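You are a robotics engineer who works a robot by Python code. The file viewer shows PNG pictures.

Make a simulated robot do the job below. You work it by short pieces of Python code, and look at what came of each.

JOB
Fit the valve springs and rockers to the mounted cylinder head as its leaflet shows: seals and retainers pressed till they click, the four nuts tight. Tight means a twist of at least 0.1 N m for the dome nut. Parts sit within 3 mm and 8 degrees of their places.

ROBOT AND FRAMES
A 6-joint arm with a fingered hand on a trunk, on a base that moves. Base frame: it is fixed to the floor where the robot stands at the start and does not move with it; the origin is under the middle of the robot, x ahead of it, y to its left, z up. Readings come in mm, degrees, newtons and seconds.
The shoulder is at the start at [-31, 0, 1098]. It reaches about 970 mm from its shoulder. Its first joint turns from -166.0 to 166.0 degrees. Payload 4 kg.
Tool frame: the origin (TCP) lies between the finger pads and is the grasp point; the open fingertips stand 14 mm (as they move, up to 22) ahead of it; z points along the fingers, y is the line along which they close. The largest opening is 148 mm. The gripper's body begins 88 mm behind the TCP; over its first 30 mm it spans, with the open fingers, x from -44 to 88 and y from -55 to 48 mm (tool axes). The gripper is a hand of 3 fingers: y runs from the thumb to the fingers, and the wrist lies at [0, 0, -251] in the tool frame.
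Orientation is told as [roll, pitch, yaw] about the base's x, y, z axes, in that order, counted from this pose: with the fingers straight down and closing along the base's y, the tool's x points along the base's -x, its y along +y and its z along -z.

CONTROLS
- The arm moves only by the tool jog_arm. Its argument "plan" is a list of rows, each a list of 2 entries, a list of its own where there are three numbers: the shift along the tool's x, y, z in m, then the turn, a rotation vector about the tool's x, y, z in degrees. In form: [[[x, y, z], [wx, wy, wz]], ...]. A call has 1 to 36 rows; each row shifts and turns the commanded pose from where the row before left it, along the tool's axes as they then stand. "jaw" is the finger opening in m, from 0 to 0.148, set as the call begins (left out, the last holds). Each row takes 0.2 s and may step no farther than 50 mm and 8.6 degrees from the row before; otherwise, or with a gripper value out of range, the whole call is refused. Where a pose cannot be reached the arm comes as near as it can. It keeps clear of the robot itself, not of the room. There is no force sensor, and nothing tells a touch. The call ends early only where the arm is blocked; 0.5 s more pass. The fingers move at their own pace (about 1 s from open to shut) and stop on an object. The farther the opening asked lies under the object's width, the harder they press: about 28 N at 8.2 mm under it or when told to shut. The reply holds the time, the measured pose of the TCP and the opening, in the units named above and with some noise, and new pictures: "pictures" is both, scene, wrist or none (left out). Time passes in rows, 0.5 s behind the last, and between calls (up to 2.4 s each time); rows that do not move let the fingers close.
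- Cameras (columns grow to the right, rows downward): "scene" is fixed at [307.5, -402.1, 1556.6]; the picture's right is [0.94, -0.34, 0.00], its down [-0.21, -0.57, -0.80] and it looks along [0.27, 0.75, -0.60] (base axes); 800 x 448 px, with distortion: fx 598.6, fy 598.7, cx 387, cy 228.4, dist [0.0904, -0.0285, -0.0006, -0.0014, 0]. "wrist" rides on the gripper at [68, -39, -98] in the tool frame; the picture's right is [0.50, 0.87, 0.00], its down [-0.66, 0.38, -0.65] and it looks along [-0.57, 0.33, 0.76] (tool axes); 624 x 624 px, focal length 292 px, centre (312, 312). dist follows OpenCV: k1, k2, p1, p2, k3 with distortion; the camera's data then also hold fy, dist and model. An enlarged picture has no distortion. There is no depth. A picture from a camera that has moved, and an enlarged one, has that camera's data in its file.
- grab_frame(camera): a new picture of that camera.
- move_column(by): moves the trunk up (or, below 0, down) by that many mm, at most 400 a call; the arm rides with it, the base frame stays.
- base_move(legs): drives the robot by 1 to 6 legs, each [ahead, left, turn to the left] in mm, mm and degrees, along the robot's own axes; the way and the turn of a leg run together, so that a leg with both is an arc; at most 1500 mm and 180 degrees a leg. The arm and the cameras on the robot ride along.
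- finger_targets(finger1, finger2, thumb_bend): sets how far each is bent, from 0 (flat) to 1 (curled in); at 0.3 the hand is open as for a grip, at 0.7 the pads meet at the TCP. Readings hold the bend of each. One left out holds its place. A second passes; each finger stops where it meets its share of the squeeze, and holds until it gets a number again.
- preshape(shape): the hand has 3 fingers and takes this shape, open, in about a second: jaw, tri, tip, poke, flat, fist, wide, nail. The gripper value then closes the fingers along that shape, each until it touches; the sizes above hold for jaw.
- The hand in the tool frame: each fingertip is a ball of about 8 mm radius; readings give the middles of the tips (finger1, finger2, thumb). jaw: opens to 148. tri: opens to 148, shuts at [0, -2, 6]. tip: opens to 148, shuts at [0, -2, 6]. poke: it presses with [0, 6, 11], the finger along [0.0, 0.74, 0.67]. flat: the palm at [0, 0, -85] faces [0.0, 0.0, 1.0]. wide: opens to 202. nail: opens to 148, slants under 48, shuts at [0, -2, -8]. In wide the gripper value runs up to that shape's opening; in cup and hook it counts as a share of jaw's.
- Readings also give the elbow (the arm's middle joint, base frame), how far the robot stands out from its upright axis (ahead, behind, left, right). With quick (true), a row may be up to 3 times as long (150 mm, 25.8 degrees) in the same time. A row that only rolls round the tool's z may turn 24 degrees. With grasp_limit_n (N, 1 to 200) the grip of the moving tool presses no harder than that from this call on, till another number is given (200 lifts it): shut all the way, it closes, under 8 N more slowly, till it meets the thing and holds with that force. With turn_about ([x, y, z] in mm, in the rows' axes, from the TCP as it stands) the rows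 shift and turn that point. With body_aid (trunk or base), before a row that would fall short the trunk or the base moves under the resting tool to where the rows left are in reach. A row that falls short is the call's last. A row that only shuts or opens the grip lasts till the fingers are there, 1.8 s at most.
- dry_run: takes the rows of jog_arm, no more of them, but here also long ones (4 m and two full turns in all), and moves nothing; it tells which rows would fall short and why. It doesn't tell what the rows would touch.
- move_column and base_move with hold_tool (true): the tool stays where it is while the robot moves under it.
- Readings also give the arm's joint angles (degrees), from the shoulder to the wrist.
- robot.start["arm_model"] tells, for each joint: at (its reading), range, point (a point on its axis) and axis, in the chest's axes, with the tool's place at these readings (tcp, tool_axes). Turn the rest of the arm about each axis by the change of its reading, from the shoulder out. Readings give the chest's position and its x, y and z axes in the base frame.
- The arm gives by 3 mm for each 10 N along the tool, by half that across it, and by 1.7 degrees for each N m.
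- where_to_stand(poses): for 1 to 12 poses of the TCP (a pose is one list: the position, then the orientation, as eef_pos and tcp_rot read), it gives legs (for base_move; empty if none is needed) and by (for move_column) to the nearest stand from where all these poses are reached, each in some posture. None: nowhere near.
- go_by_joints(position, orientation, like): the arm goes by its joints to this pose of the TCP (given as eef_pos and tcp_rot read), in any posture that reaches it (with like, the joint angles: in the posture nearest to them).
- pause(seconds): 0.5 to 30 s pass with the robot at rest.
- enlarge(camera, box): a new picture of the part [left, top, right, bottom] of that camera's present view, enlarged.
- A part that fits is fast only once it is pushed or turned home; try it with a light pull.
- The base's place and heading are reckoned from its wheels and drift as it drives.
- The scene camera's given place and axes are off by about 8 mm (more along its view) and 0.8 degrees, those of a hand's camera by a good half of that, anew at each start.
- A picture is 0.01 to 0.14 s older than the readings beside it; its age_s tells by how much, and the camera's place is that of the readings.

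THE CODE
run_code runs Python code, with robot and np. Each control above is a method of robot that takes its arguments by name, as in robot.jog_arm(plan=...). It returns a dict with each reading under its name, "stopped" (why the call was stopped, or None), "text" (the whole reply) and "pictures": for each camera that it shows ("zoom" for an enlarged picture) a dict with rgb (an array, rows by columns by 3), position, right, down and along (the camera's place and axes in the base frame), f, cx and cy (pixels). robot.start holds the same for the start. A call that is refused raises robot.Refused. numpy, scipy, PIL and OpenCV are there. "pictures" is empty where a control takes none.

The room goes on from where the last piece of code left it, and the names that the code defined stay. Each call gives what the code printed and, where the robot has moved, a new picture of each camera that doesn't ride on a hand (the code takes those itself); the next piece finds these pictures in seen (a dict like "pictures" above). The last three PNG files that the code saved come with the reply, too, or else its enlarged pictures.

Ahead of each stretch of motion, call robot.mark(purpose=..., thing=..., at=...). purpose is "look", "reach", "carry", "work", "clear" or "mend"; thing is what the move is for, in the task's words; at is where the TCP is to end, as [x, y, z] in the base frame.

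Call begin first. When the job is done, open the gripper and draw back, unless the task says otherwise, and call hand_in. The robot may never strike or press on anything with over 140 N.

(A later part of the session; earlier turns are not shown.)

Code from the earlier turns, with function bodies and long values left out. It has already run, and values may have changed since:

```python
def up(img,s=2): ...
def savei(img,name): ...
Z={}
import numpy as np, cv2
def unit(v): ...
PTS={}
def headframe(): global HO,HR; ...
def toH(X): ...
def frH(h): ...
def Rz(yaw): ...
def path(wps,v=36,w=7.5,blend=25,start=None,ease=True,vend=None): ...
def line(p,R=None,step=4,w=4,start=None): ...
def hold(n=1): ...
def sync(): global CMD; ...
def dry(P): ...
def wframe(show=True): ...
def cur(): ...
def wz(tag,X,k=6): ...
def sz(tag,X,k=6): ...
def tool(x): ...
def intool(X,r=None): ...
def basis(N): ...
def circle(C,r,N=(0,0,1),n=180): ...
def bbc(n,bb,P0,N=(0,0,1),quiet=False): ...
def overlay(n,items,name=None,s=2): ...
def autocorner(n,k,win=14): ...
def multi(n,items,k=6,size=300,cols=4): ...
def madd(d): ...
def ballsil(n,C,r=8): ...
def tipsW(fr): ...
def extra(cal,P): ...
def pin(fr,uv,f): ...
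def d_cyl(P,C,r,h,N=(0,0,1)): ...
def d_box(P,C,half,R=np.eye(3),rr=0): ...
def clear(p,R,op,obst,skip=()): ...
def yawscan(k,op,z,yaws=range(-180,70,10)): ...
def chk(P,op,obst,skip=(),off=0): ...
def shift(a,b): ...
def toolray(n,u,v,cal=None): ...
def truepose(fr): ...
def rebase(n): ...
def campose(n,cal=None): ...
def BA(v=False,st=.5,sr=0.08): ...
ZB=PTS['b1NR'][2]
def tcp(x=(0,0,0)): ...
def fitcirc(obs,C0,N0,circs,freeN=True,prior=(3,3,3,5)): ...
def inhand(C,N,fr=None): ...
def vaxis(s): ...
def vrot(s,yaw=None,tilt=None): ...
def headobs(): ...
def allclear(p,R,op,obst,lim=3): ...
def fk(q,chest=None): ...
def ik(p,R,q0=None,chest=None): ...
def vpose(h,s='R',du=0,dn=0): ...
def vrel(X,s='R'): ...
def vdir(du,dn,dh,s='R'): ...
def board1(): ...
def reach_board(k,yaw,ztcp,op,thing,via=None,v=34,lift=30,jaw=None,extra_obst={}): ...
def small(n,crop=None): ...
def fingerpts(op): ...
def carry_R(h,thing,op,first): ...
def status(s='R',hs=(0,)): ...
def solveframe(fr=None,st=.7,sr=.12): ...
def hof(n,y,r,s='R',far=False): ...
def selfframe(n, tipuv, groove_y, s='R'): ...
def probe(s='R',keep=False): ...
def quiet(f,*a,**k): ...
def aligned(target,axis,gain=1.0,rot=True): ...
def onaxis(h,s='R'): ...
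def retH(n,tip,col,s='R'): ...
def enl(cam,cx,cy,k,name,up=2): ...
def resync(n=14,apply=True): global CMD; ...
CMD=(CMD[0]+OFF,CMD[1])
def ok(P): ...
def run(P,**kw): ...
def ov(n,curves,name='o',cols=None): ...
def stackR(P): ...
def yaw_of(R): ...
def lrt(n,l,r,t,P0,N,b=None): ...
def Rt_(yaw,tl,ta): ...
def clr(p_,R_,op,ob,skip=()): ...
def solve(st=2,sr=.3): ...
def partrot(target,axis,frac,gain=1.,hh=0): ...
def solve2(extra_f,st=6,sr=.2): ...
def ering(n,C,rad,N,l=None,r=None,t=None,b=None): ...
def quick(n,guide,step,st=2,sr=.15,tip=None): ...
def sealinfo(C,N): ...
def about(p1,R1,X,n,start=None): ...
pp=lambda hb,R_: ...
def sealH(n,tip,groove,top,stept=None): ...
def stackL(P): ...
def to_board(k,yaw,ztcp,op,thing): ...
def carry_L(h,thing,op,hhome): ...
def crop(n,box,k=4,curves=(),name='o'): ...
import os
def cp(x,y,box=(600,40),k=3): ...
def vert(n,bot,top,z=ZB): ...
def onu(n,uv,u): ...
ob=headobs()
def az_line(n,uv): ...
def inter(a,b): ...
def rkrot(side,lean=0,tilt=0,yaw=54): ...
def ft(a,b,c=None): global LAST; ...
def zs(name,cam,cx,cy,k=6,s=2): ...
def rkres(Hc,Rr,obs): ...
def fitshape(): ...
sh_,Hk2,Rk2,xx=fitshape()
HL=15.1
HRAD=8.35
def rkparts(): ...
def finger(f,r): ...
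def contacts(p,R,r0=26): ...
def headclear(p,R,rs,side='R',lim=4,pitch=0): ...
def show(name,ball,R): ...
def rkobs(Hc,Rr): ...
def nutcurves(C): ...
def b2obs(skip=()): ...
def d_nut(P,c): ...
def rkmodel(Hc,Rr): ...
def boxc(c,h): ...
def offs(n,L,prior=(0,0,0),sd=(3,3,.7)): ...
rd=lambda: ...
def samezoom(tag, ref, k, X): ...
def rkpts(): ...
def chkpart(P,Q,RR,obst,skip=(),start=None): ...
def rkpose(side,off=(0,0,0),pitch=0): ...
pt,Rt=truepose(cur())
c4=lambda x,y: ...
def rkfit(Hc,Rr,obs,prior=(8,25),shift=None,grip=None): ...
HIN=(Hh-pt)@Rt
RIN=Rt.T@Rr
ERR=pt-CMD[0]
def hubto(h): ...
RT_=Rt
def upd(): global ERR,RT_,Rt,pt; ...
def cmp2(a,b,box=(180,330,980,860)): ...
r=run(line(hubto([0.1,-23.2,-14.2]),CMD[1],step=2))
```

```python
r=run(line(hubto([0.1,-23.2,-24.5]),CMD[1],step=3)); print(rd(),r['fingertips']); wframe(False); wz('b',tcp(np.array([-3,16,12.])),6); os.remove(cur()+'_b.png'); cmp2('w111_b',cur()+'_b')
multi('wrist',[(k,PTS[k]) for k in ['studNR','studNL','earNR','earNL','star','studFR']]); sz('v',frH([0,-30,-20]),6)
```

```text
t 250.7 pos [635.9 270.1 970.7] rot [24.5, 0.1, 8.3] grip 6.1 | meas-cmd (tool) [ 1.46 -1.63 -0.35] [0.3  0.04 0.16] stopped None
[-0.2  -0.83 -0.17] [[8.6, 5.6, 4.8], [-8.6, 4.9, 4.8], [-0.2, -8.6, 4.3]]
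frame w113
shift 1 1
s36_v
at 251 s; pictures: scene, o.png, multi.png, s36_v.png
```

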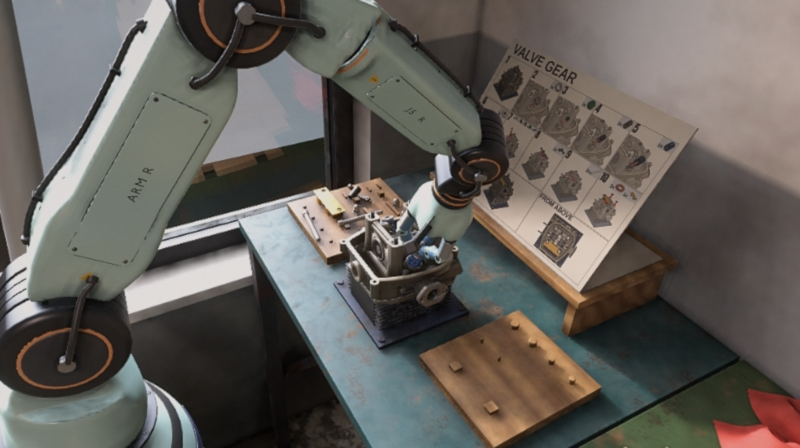

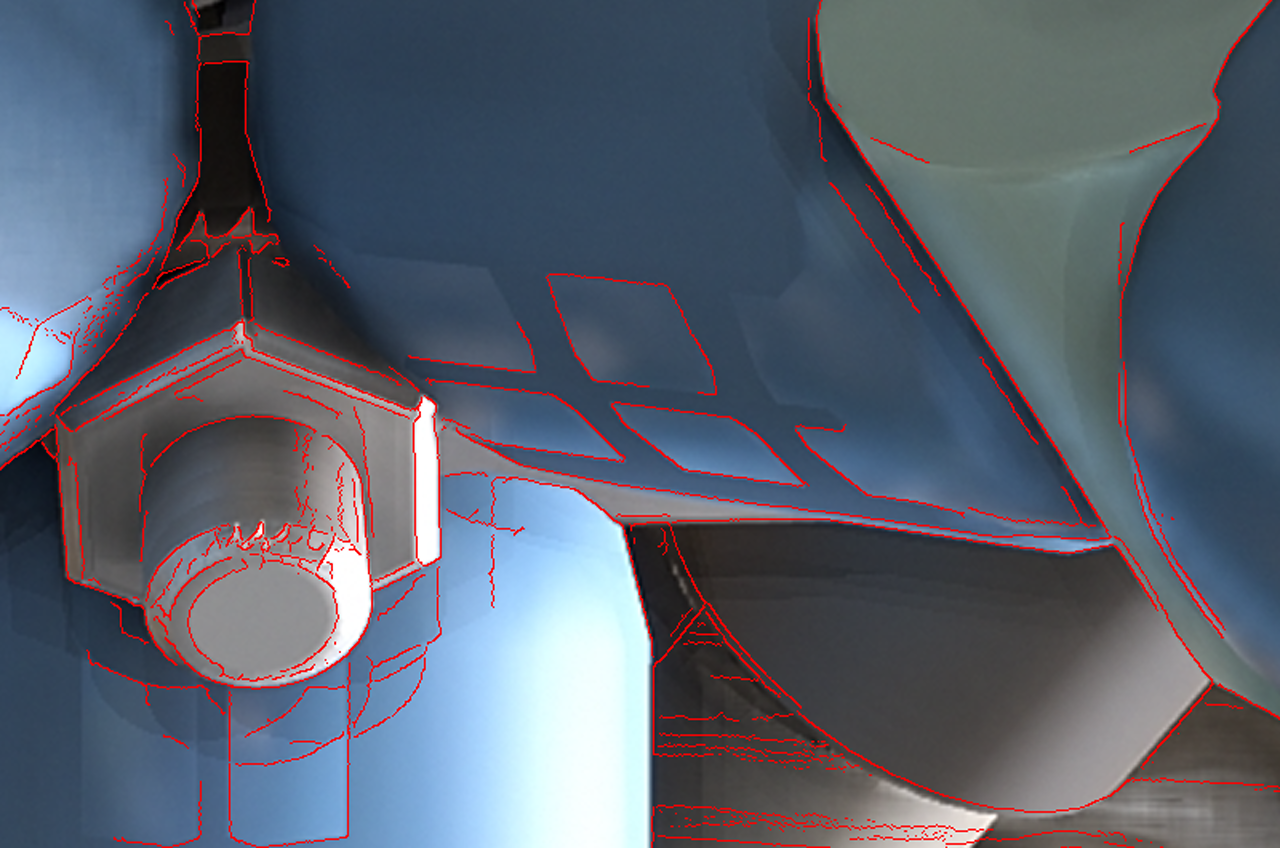

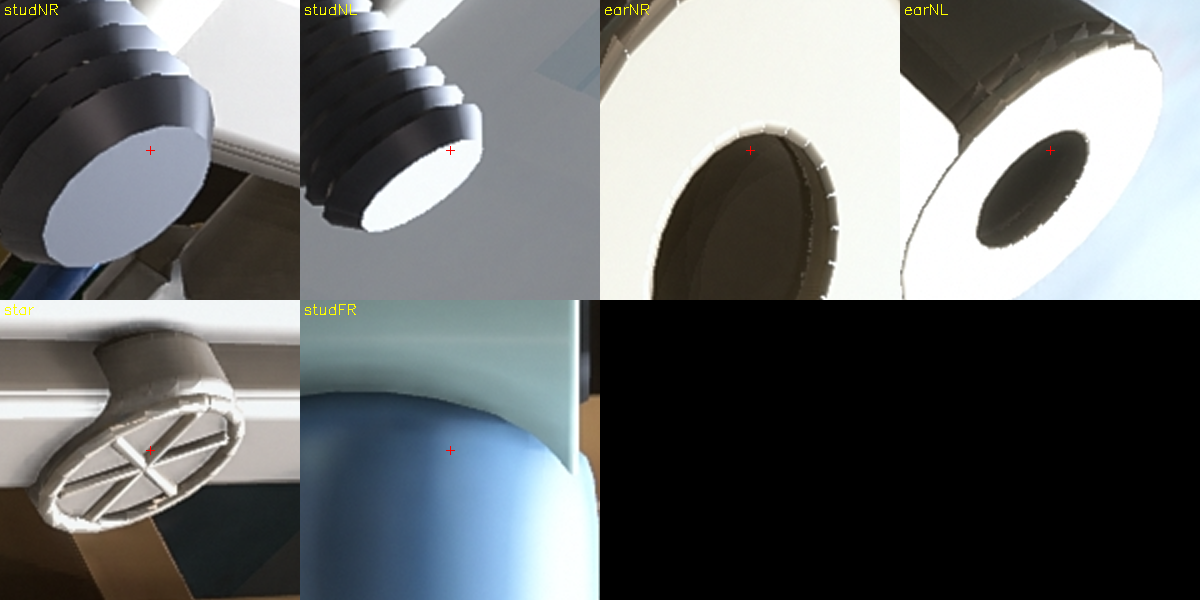

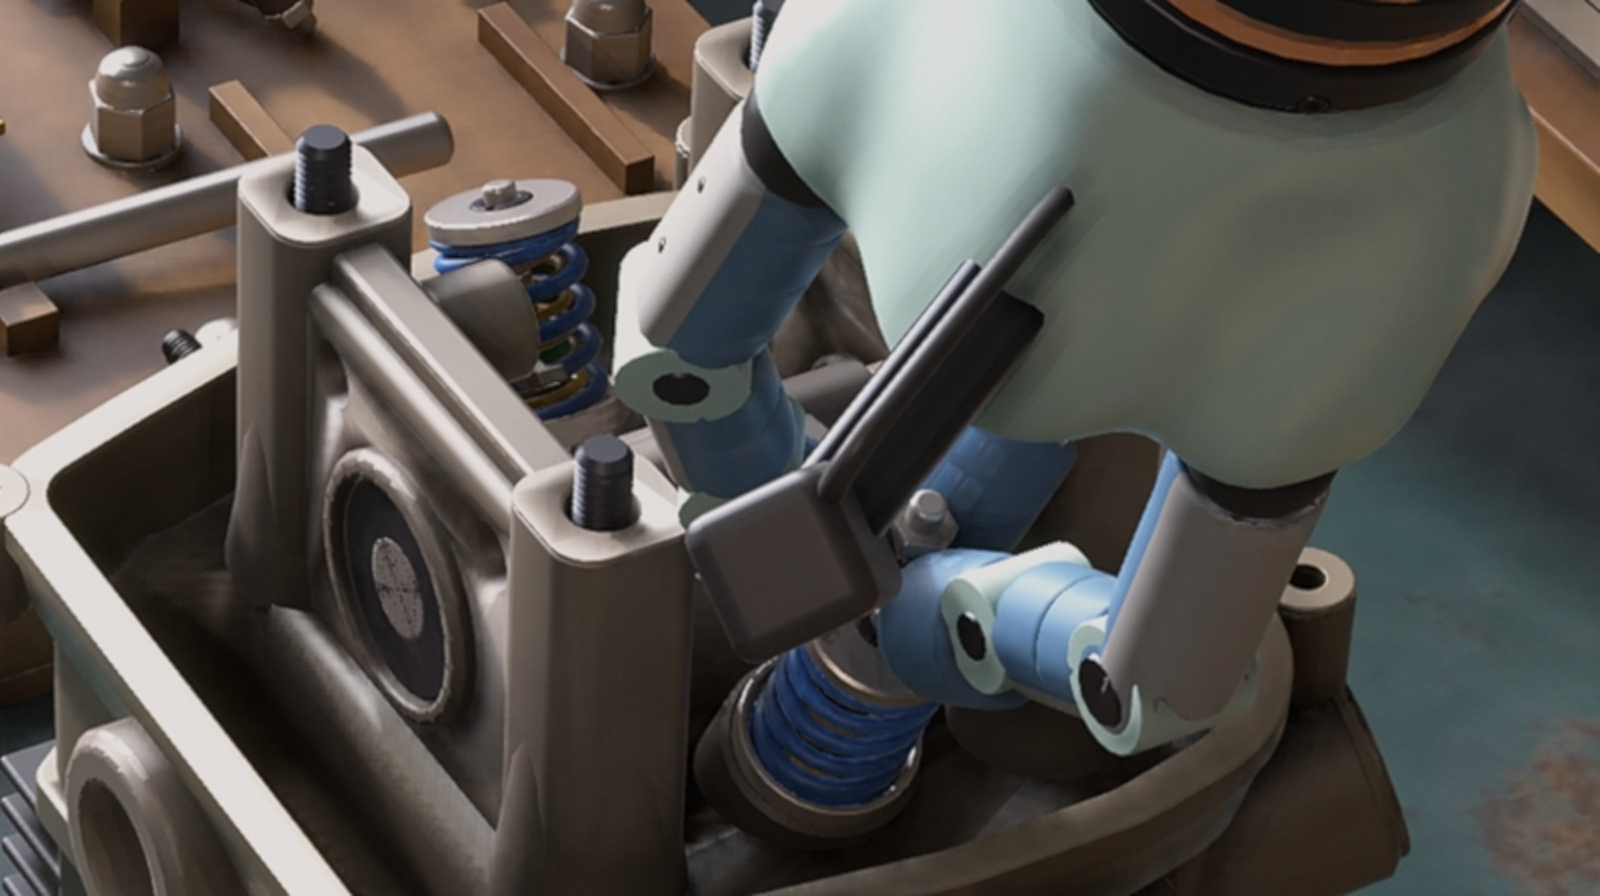

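```python
madd({'studNR':(126,197),'studNL':(422,186),'earNR':(741,246),'earNL':(1032,189),'star':(146,467)}); upd()
ov(cur()+'_b',[circle(frH([15.2,-23.3,-26.7]),8.3,HR[:,0]),circle(frH([31,-23.3,-26.7]),8.3,HR[:,0]),circle(pt+Rt@(HIN+RIN@[HL-.6,0,0]),HRAD,Rt@RIN[:,0])])
```

```text
w113 [-0.09 -0.19 -0.02 -2.02 -1.31  0.32] res px [ 1.  1.  3. -4.  0.  4. -1. -0. -3. -1.]
true-cmd (head frame) [-1.92 -1.19  0.39] hub [ -0.78 -23.47 -24.  ]
at 251 s; pictures: o.png
```

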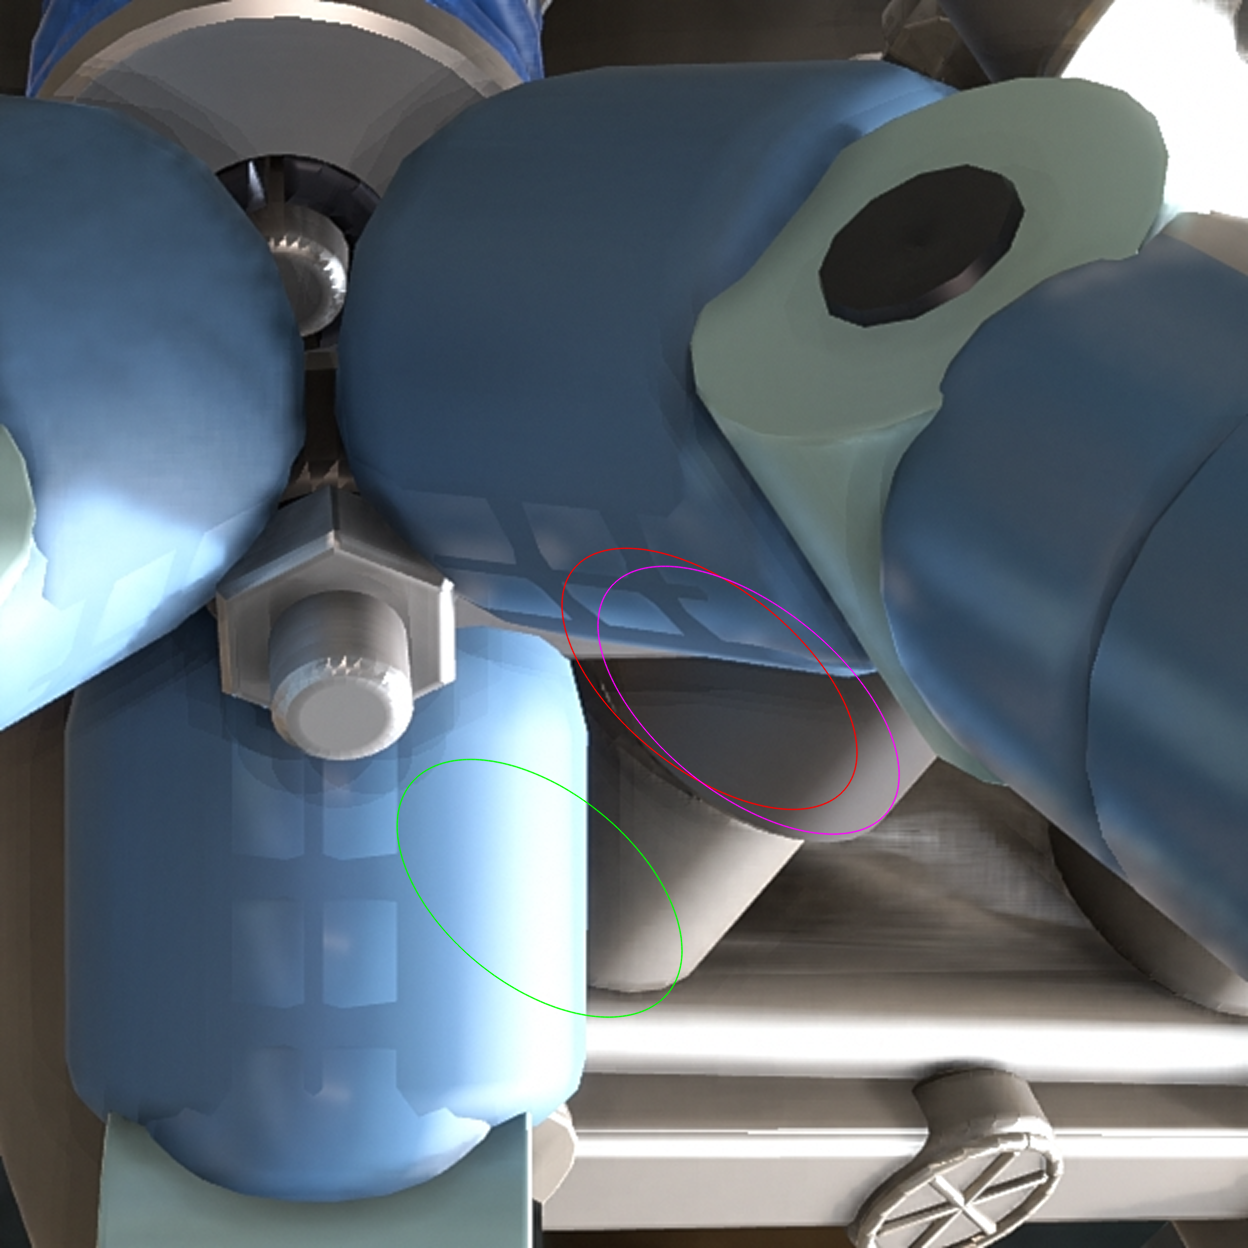

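```python
r=run(line(hubto([-0.2,-23.3,-26.9]),CMD[1],step=1.5)); print(rd(),r['fingertips']); wframe(False); wz('b',tcp(np.array([-3,16,12.])),6); cmp2('w111_b',cur()+'_b')
```

```text
t 251.2 pos [635.6 272.  968.4] rot [24.5, 0.1, 8.3] grip 6.1 | meas-cmd (tool) [ 2.05  0.21 -0.15] [0.3  0.04 0.16] stopped None
[-1.05  0.83  0.43] [[8.6, 5.6, 4.8], [-8.6, 4.9, 4.8], [-0.2, -8.6, 4.3]]
frame w114
shift 1 1
at 251 s; pictures: scene, w114_b.png, o.png
```

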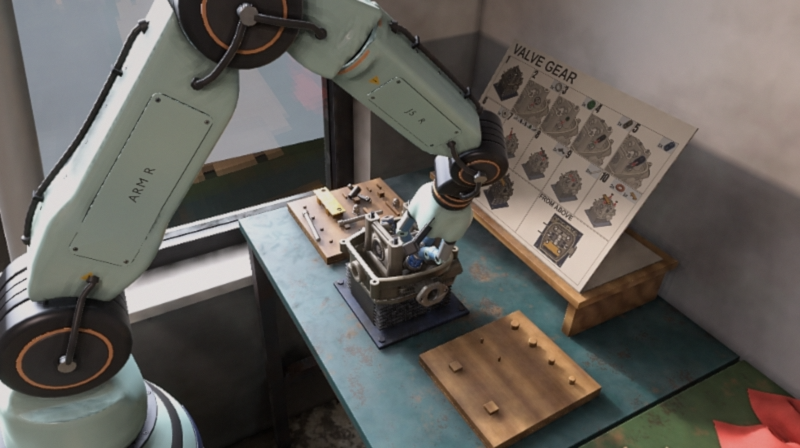

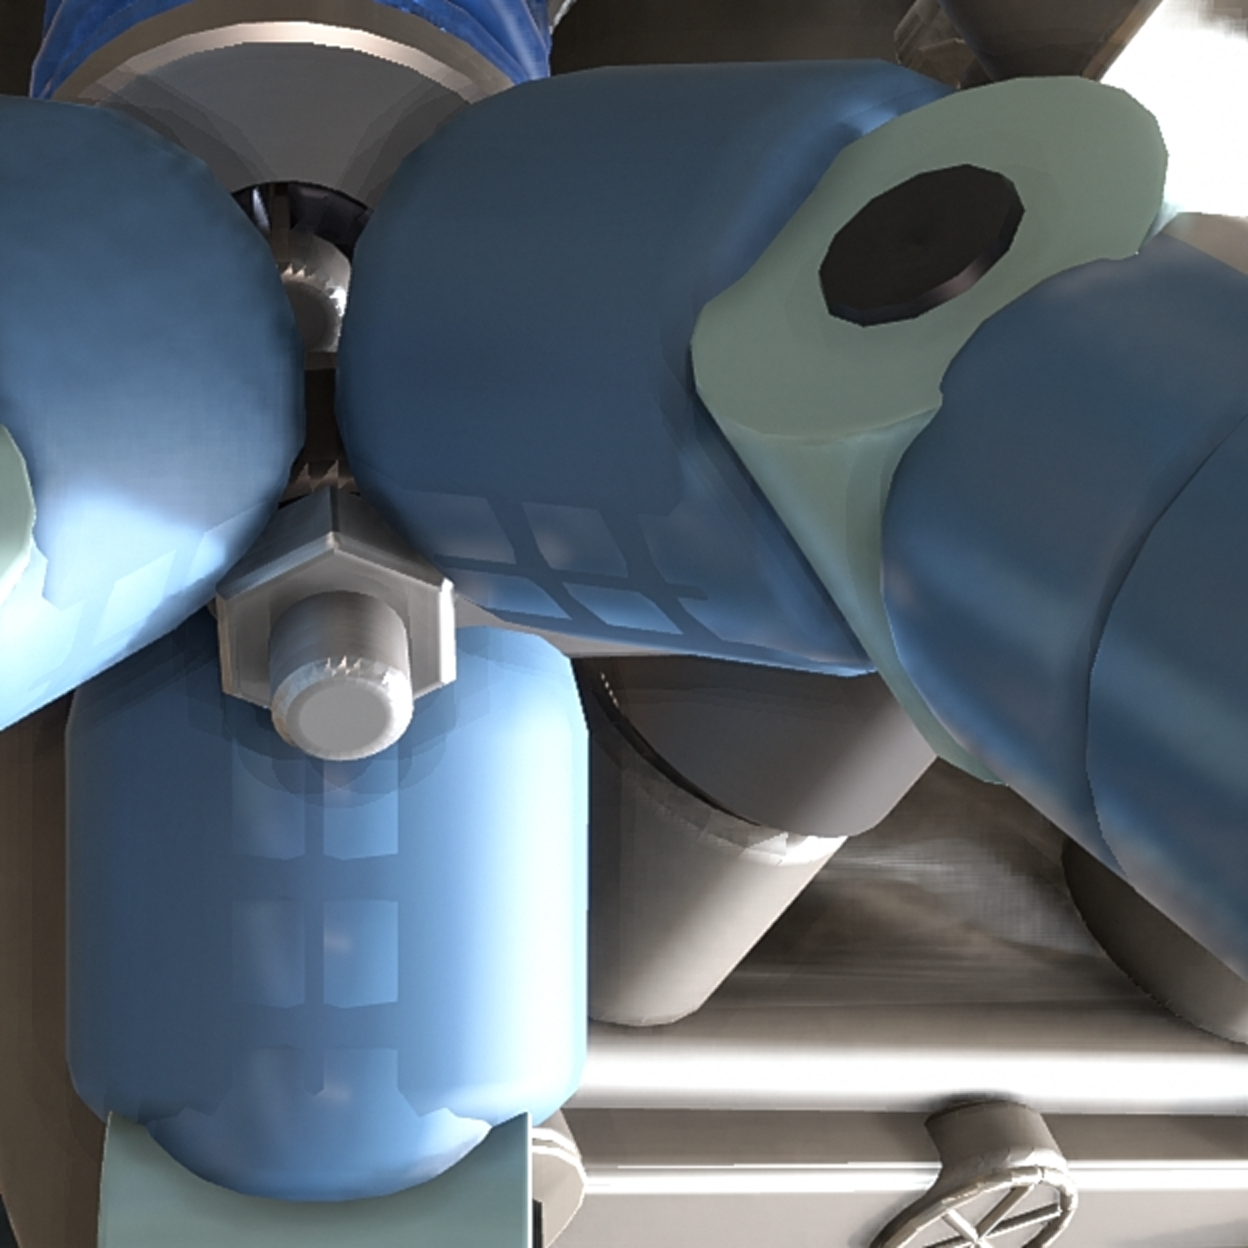

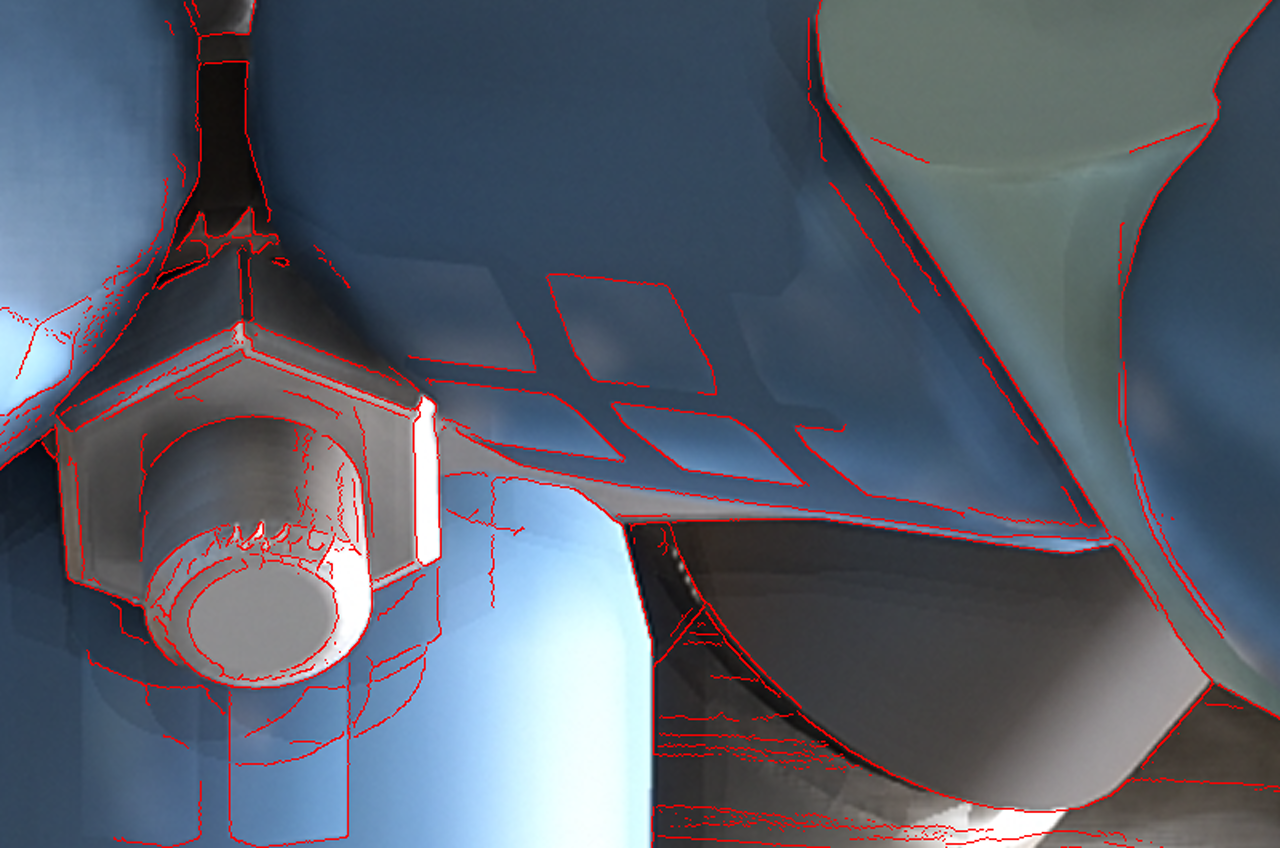

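```python
r=run([(CMD[0]+HR@[0.2,-0.6,-0.9],CMD[1])])
robot.mark(purpose='clear',thing='second rocker',at=(CMD[0]-CMD[1]@[0,0,30]).round().tolist())
r=run(hold(1),jaw=0.014,grasp_limit_n=6); print(rd(),r['fingertips']); wframe(False); wz('b',tcp(np.array([-3,16,12.])),4.5)
```

```text
t 251.8 pos [637.1 271.  968.5] rot [24.5, 0.1, 8.3] grip 6.1 | meas-cmd (tool) [ 0.92  0.08 -1.32] [0.3  0.04 0.16] stopped None
t 252.6 pos [637.2 271.  968.6] rot [24.5, 0.1, 8.3] grip 12.7 | meas-cmd (tool) [ 0.82  0.11 -1.41] [0.3  0.04 0.16] stopped None
[0.26 0.39 1.53] [[12.0, 7.2, 6.4], [-11.8, 6.9, 6.1], [0.5, -13.2, 5.4]]
frame w115
at 253 s; pictures: scene, w115_b.png
```

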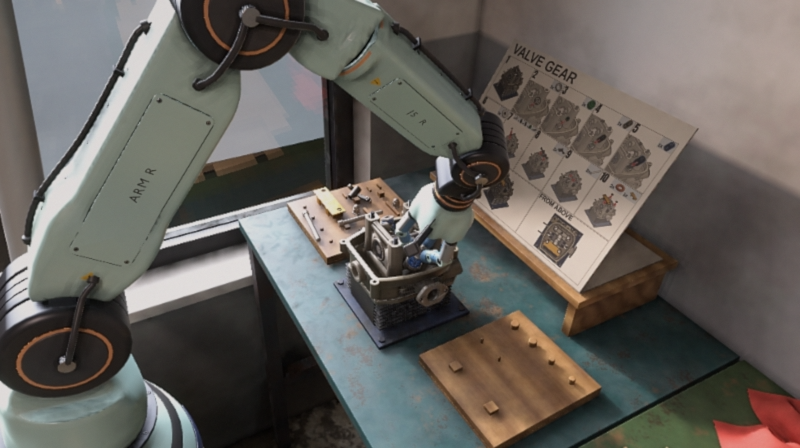

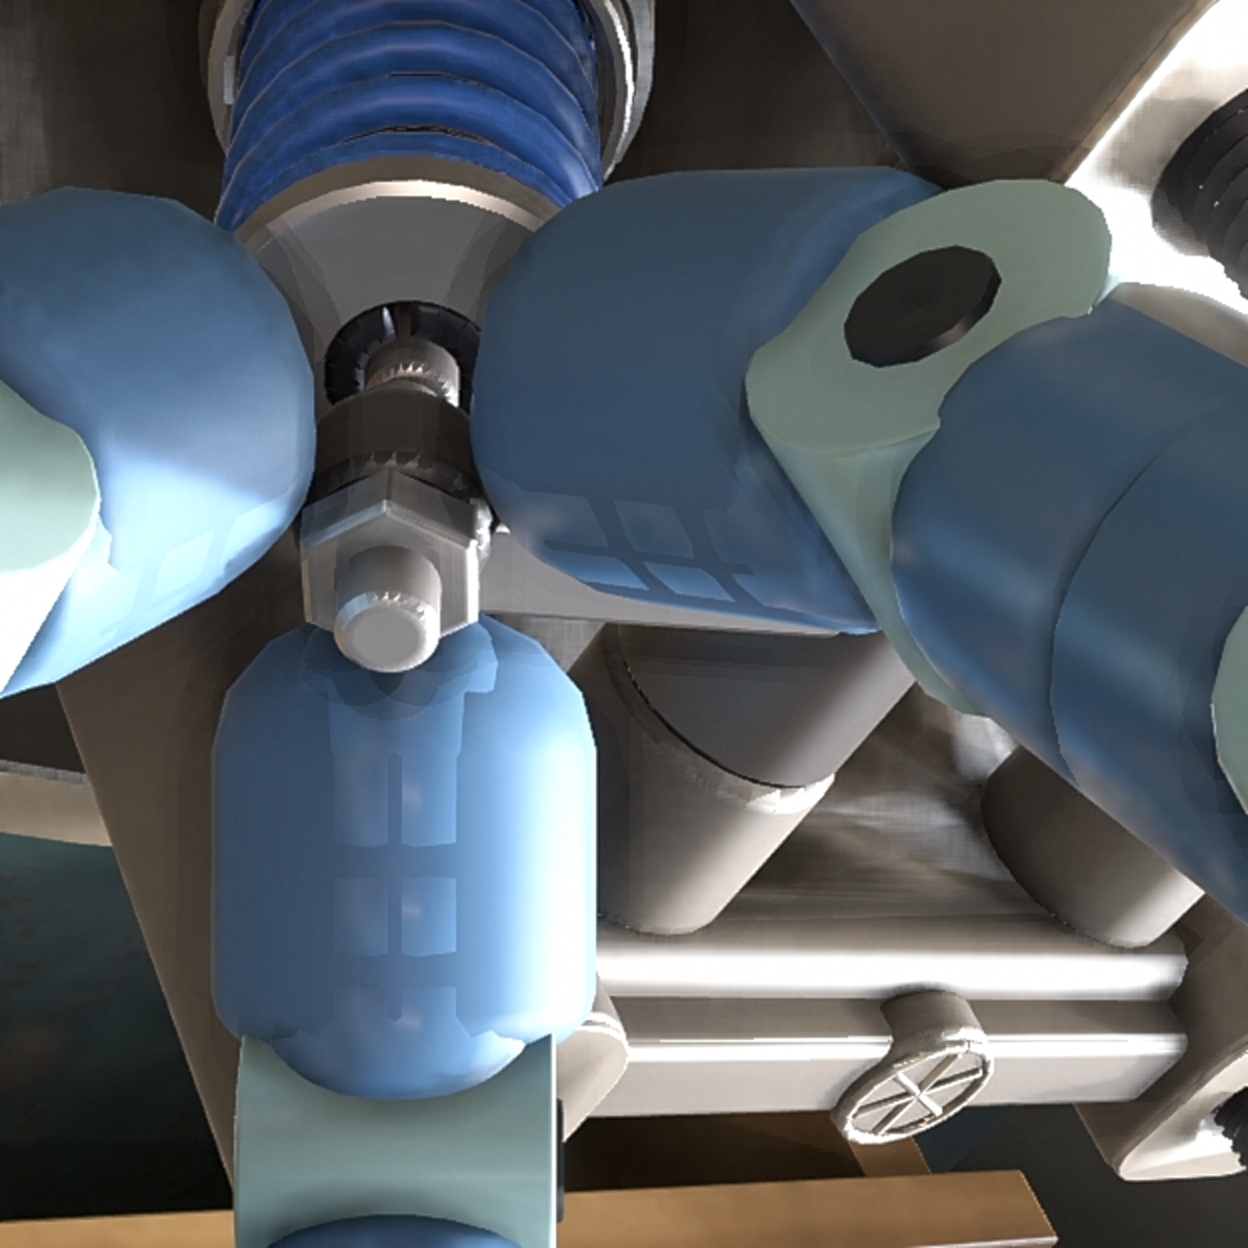

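```python
p0_=CMD[0].copy(); R_=CMD[1]
P=[(p0_-R_@[0,0,d],R_) for d in (1,3,7,13,22,33,42)]
r=run(P,jaw=0.018,grasp_limit_n=10); print(r['fingertips']); wframe(False); wz('a',frH([0,-40,-22]),4); sz('v',frH([0,-30,-20]),6)
```

```text
t 254.7 pos [ 639.2  254.6 1006.6] rot [24.5, 0.0, 8.3] grip 18.7 | meas-cmd (tool) [ 1.24  1.05 -0.84] [ 0.3  -0.05  0.12] stopped None
[[14.1, 8.5, 5.9], [-14.1, 9.1, 6.1], [0.4, -17.3, 5.5]]
frame w116
s37_v
at 255 s; pictures: scene, w116_a.png, s37_v.png
```

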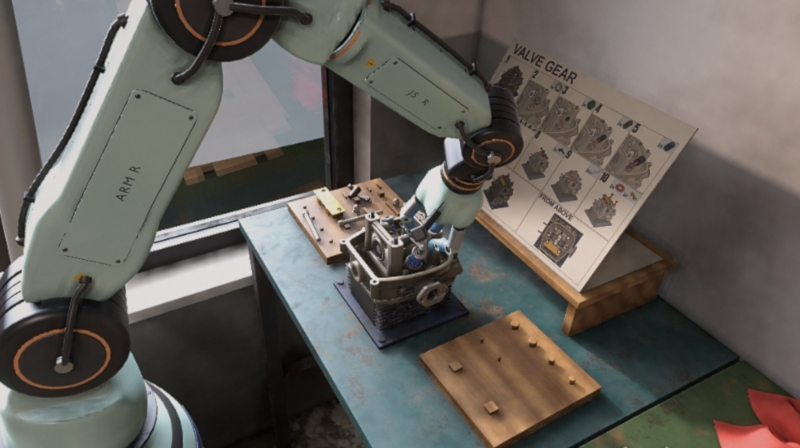

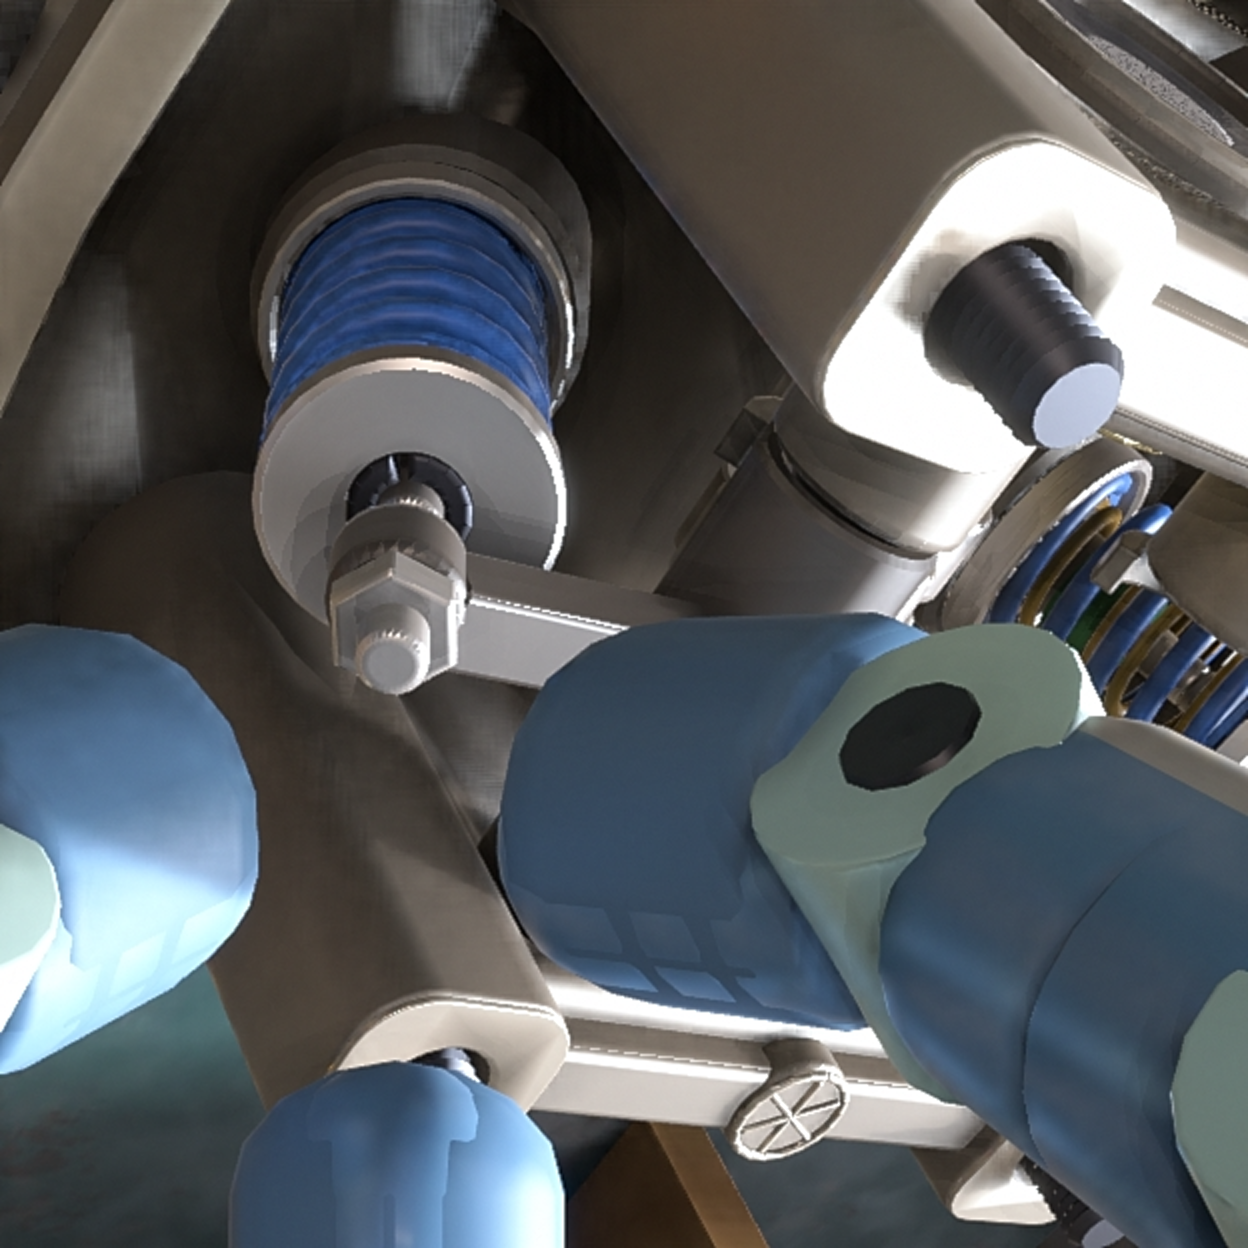

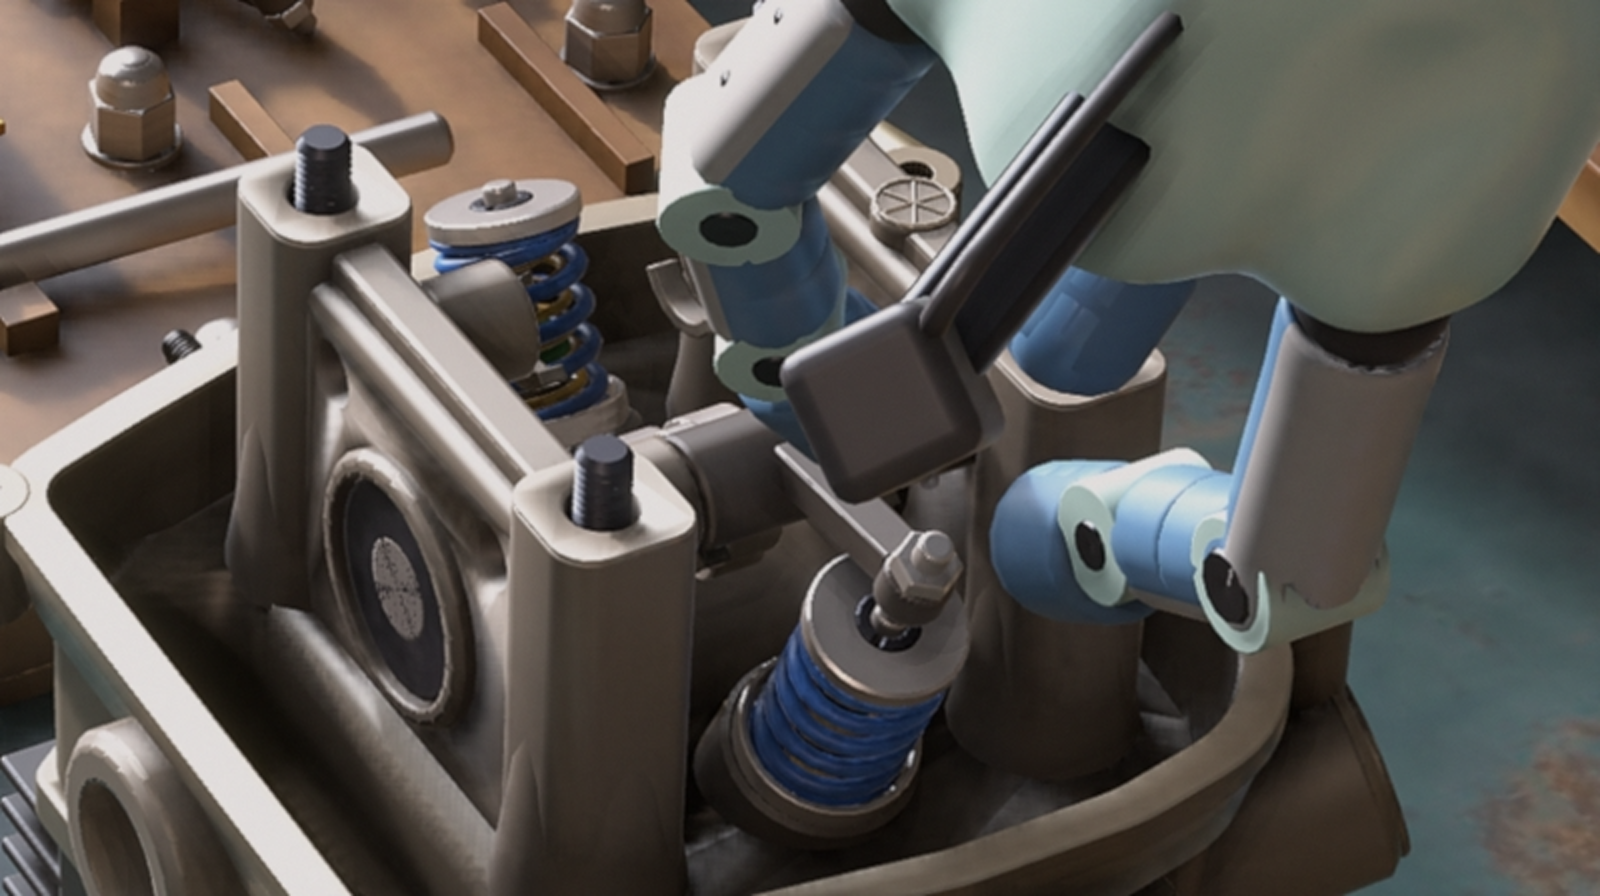

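```python
ob['rockerR']=rkobs(frH([0,-23.2,-26.6]),HR); o2=dict(ob); o2.update(b2obs()); o2['rk1']=rkobs(Hk2,Rk2)
def pinchpose(Hc,Rr,slope=11,lowh=10.4):
    e=-Rr[:,0]; eh=unit(e*[1,1,0]); x=eh*np.cos(np.radians(slope))+np.array([0,0,np.sin(np.radians(slope))]); y=np.cross([0,0,-1],eh); z=np.cross(x,y)
    R=np.c_[x,y,z]; mid=Hc.copy(); mid[2]=ZB+lowh+21.5*np.sin(np.radians(slope)); return mid-R@[0,12.4,6],R
pp,Rq=pinchpose(Hk2,Rk2); print(toH(pp),yaw_of(Rq),(HR.T@Rq).round(2))
def clr(p,R,rs,obst,lim=5):
    o=[]
    for f in range(3):
        Q,RR=finger(f,rs[f]); Q=np.vstack([Q,Q[:1]+[0,0,8]]); RR=np.r_[RR,2]; Q=p+Q@R.T
        for k,g in obst.items():
            d=g(Q)-RR
            if d.min()<lim: o.append('%s f%d.%d %.1f'%(k,f,d.argmin()//12,d.min()))
    return o
for rs in ([31,31,31],[24.8,24.8,50]): print(rs,clr(pp,Rq,rs,o2))
ph=pp+[0,0,32]
P=path([(frH([0,-20,55]),Rz(-5)),(frH([30,150,40]),Rz(-70)),(ph+[0,0,25],Rq),(ph,Rq)],v=36,w=8,blend=40); chk(P,46,o2); print(dry(P)['text'][:30])
```

```text
[  54.36  320.31 -143.31] -144.6596022435234 [[ 0.88  0.45  0.17]
 [ 0.44 -0.89  0.09]
 [ 0.19  0.   -0.98]]
[31, 31, 31] ['rk1 f0.0 3.8', 'board2 f1.3 -0.5', 'adjblk1 f1.0 3.6', 'rk1 f1.0 3.1', 'board2 f2.3 4.7']
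[24.8, 24.8, 50] ['rk1 f0.0 -1.5', 'board2 f1.3 0.6', 'adjblk1 f1.0 1.1', 'rk1 f1.0 -2.2']
rows 24 least clearance (18.9, 'rk1:f1.0', 23)
every row is in reach
every row is in reach
fingerti
at 255 s; pictures: scene
```

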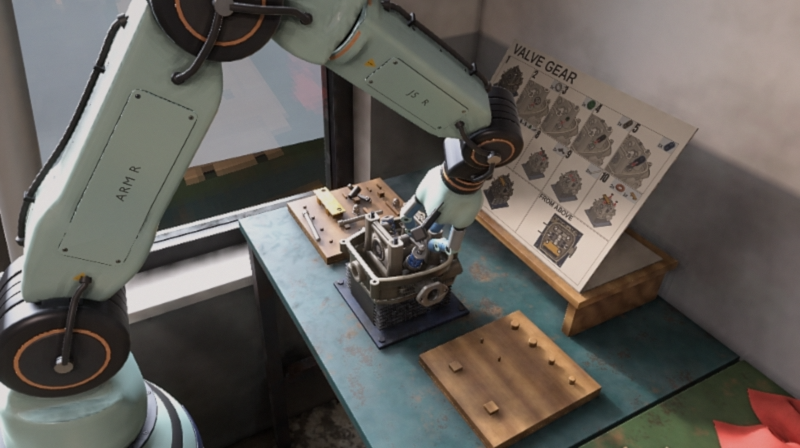

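```python
robot.mark(purpose='mend',thing='first rocker',at=pp.round().tolist())
r=run(P,jaw=0.045,grasp_limit_n=14); print(r['fingertips'],r['joint angles'],rd()); wframe(); wz('a',Hk2+Rk2@[0,-10,0],3.5); ov(cur()+'_a',rkmodel(Hk2,Rk2)+boxc([56.4,290.6,-163.7+5.75],[5.9,5.9,5.75]))
```

```text
t 259.9 pos [630.6 657.5 871.5] rot [0.0, 11.0, -144.6] grip 46.0 | meas-cmd (tool) [-2.21 -2.    0.08] [ 0.01  0.   -0.06] stopped None
[[26.2, 14.7, 5.8], [-25.5, 15.2, 5.9], [0.5, -30.7, 4.6]] [-49.5, 53.0, 0.0, 61.4, -12.3, 49.7, 110.4] [-1.91  1.39 -0.3 ]
frame w117
at 260 s; pictures: scene, w117.png, w117_a.png, o.png
```

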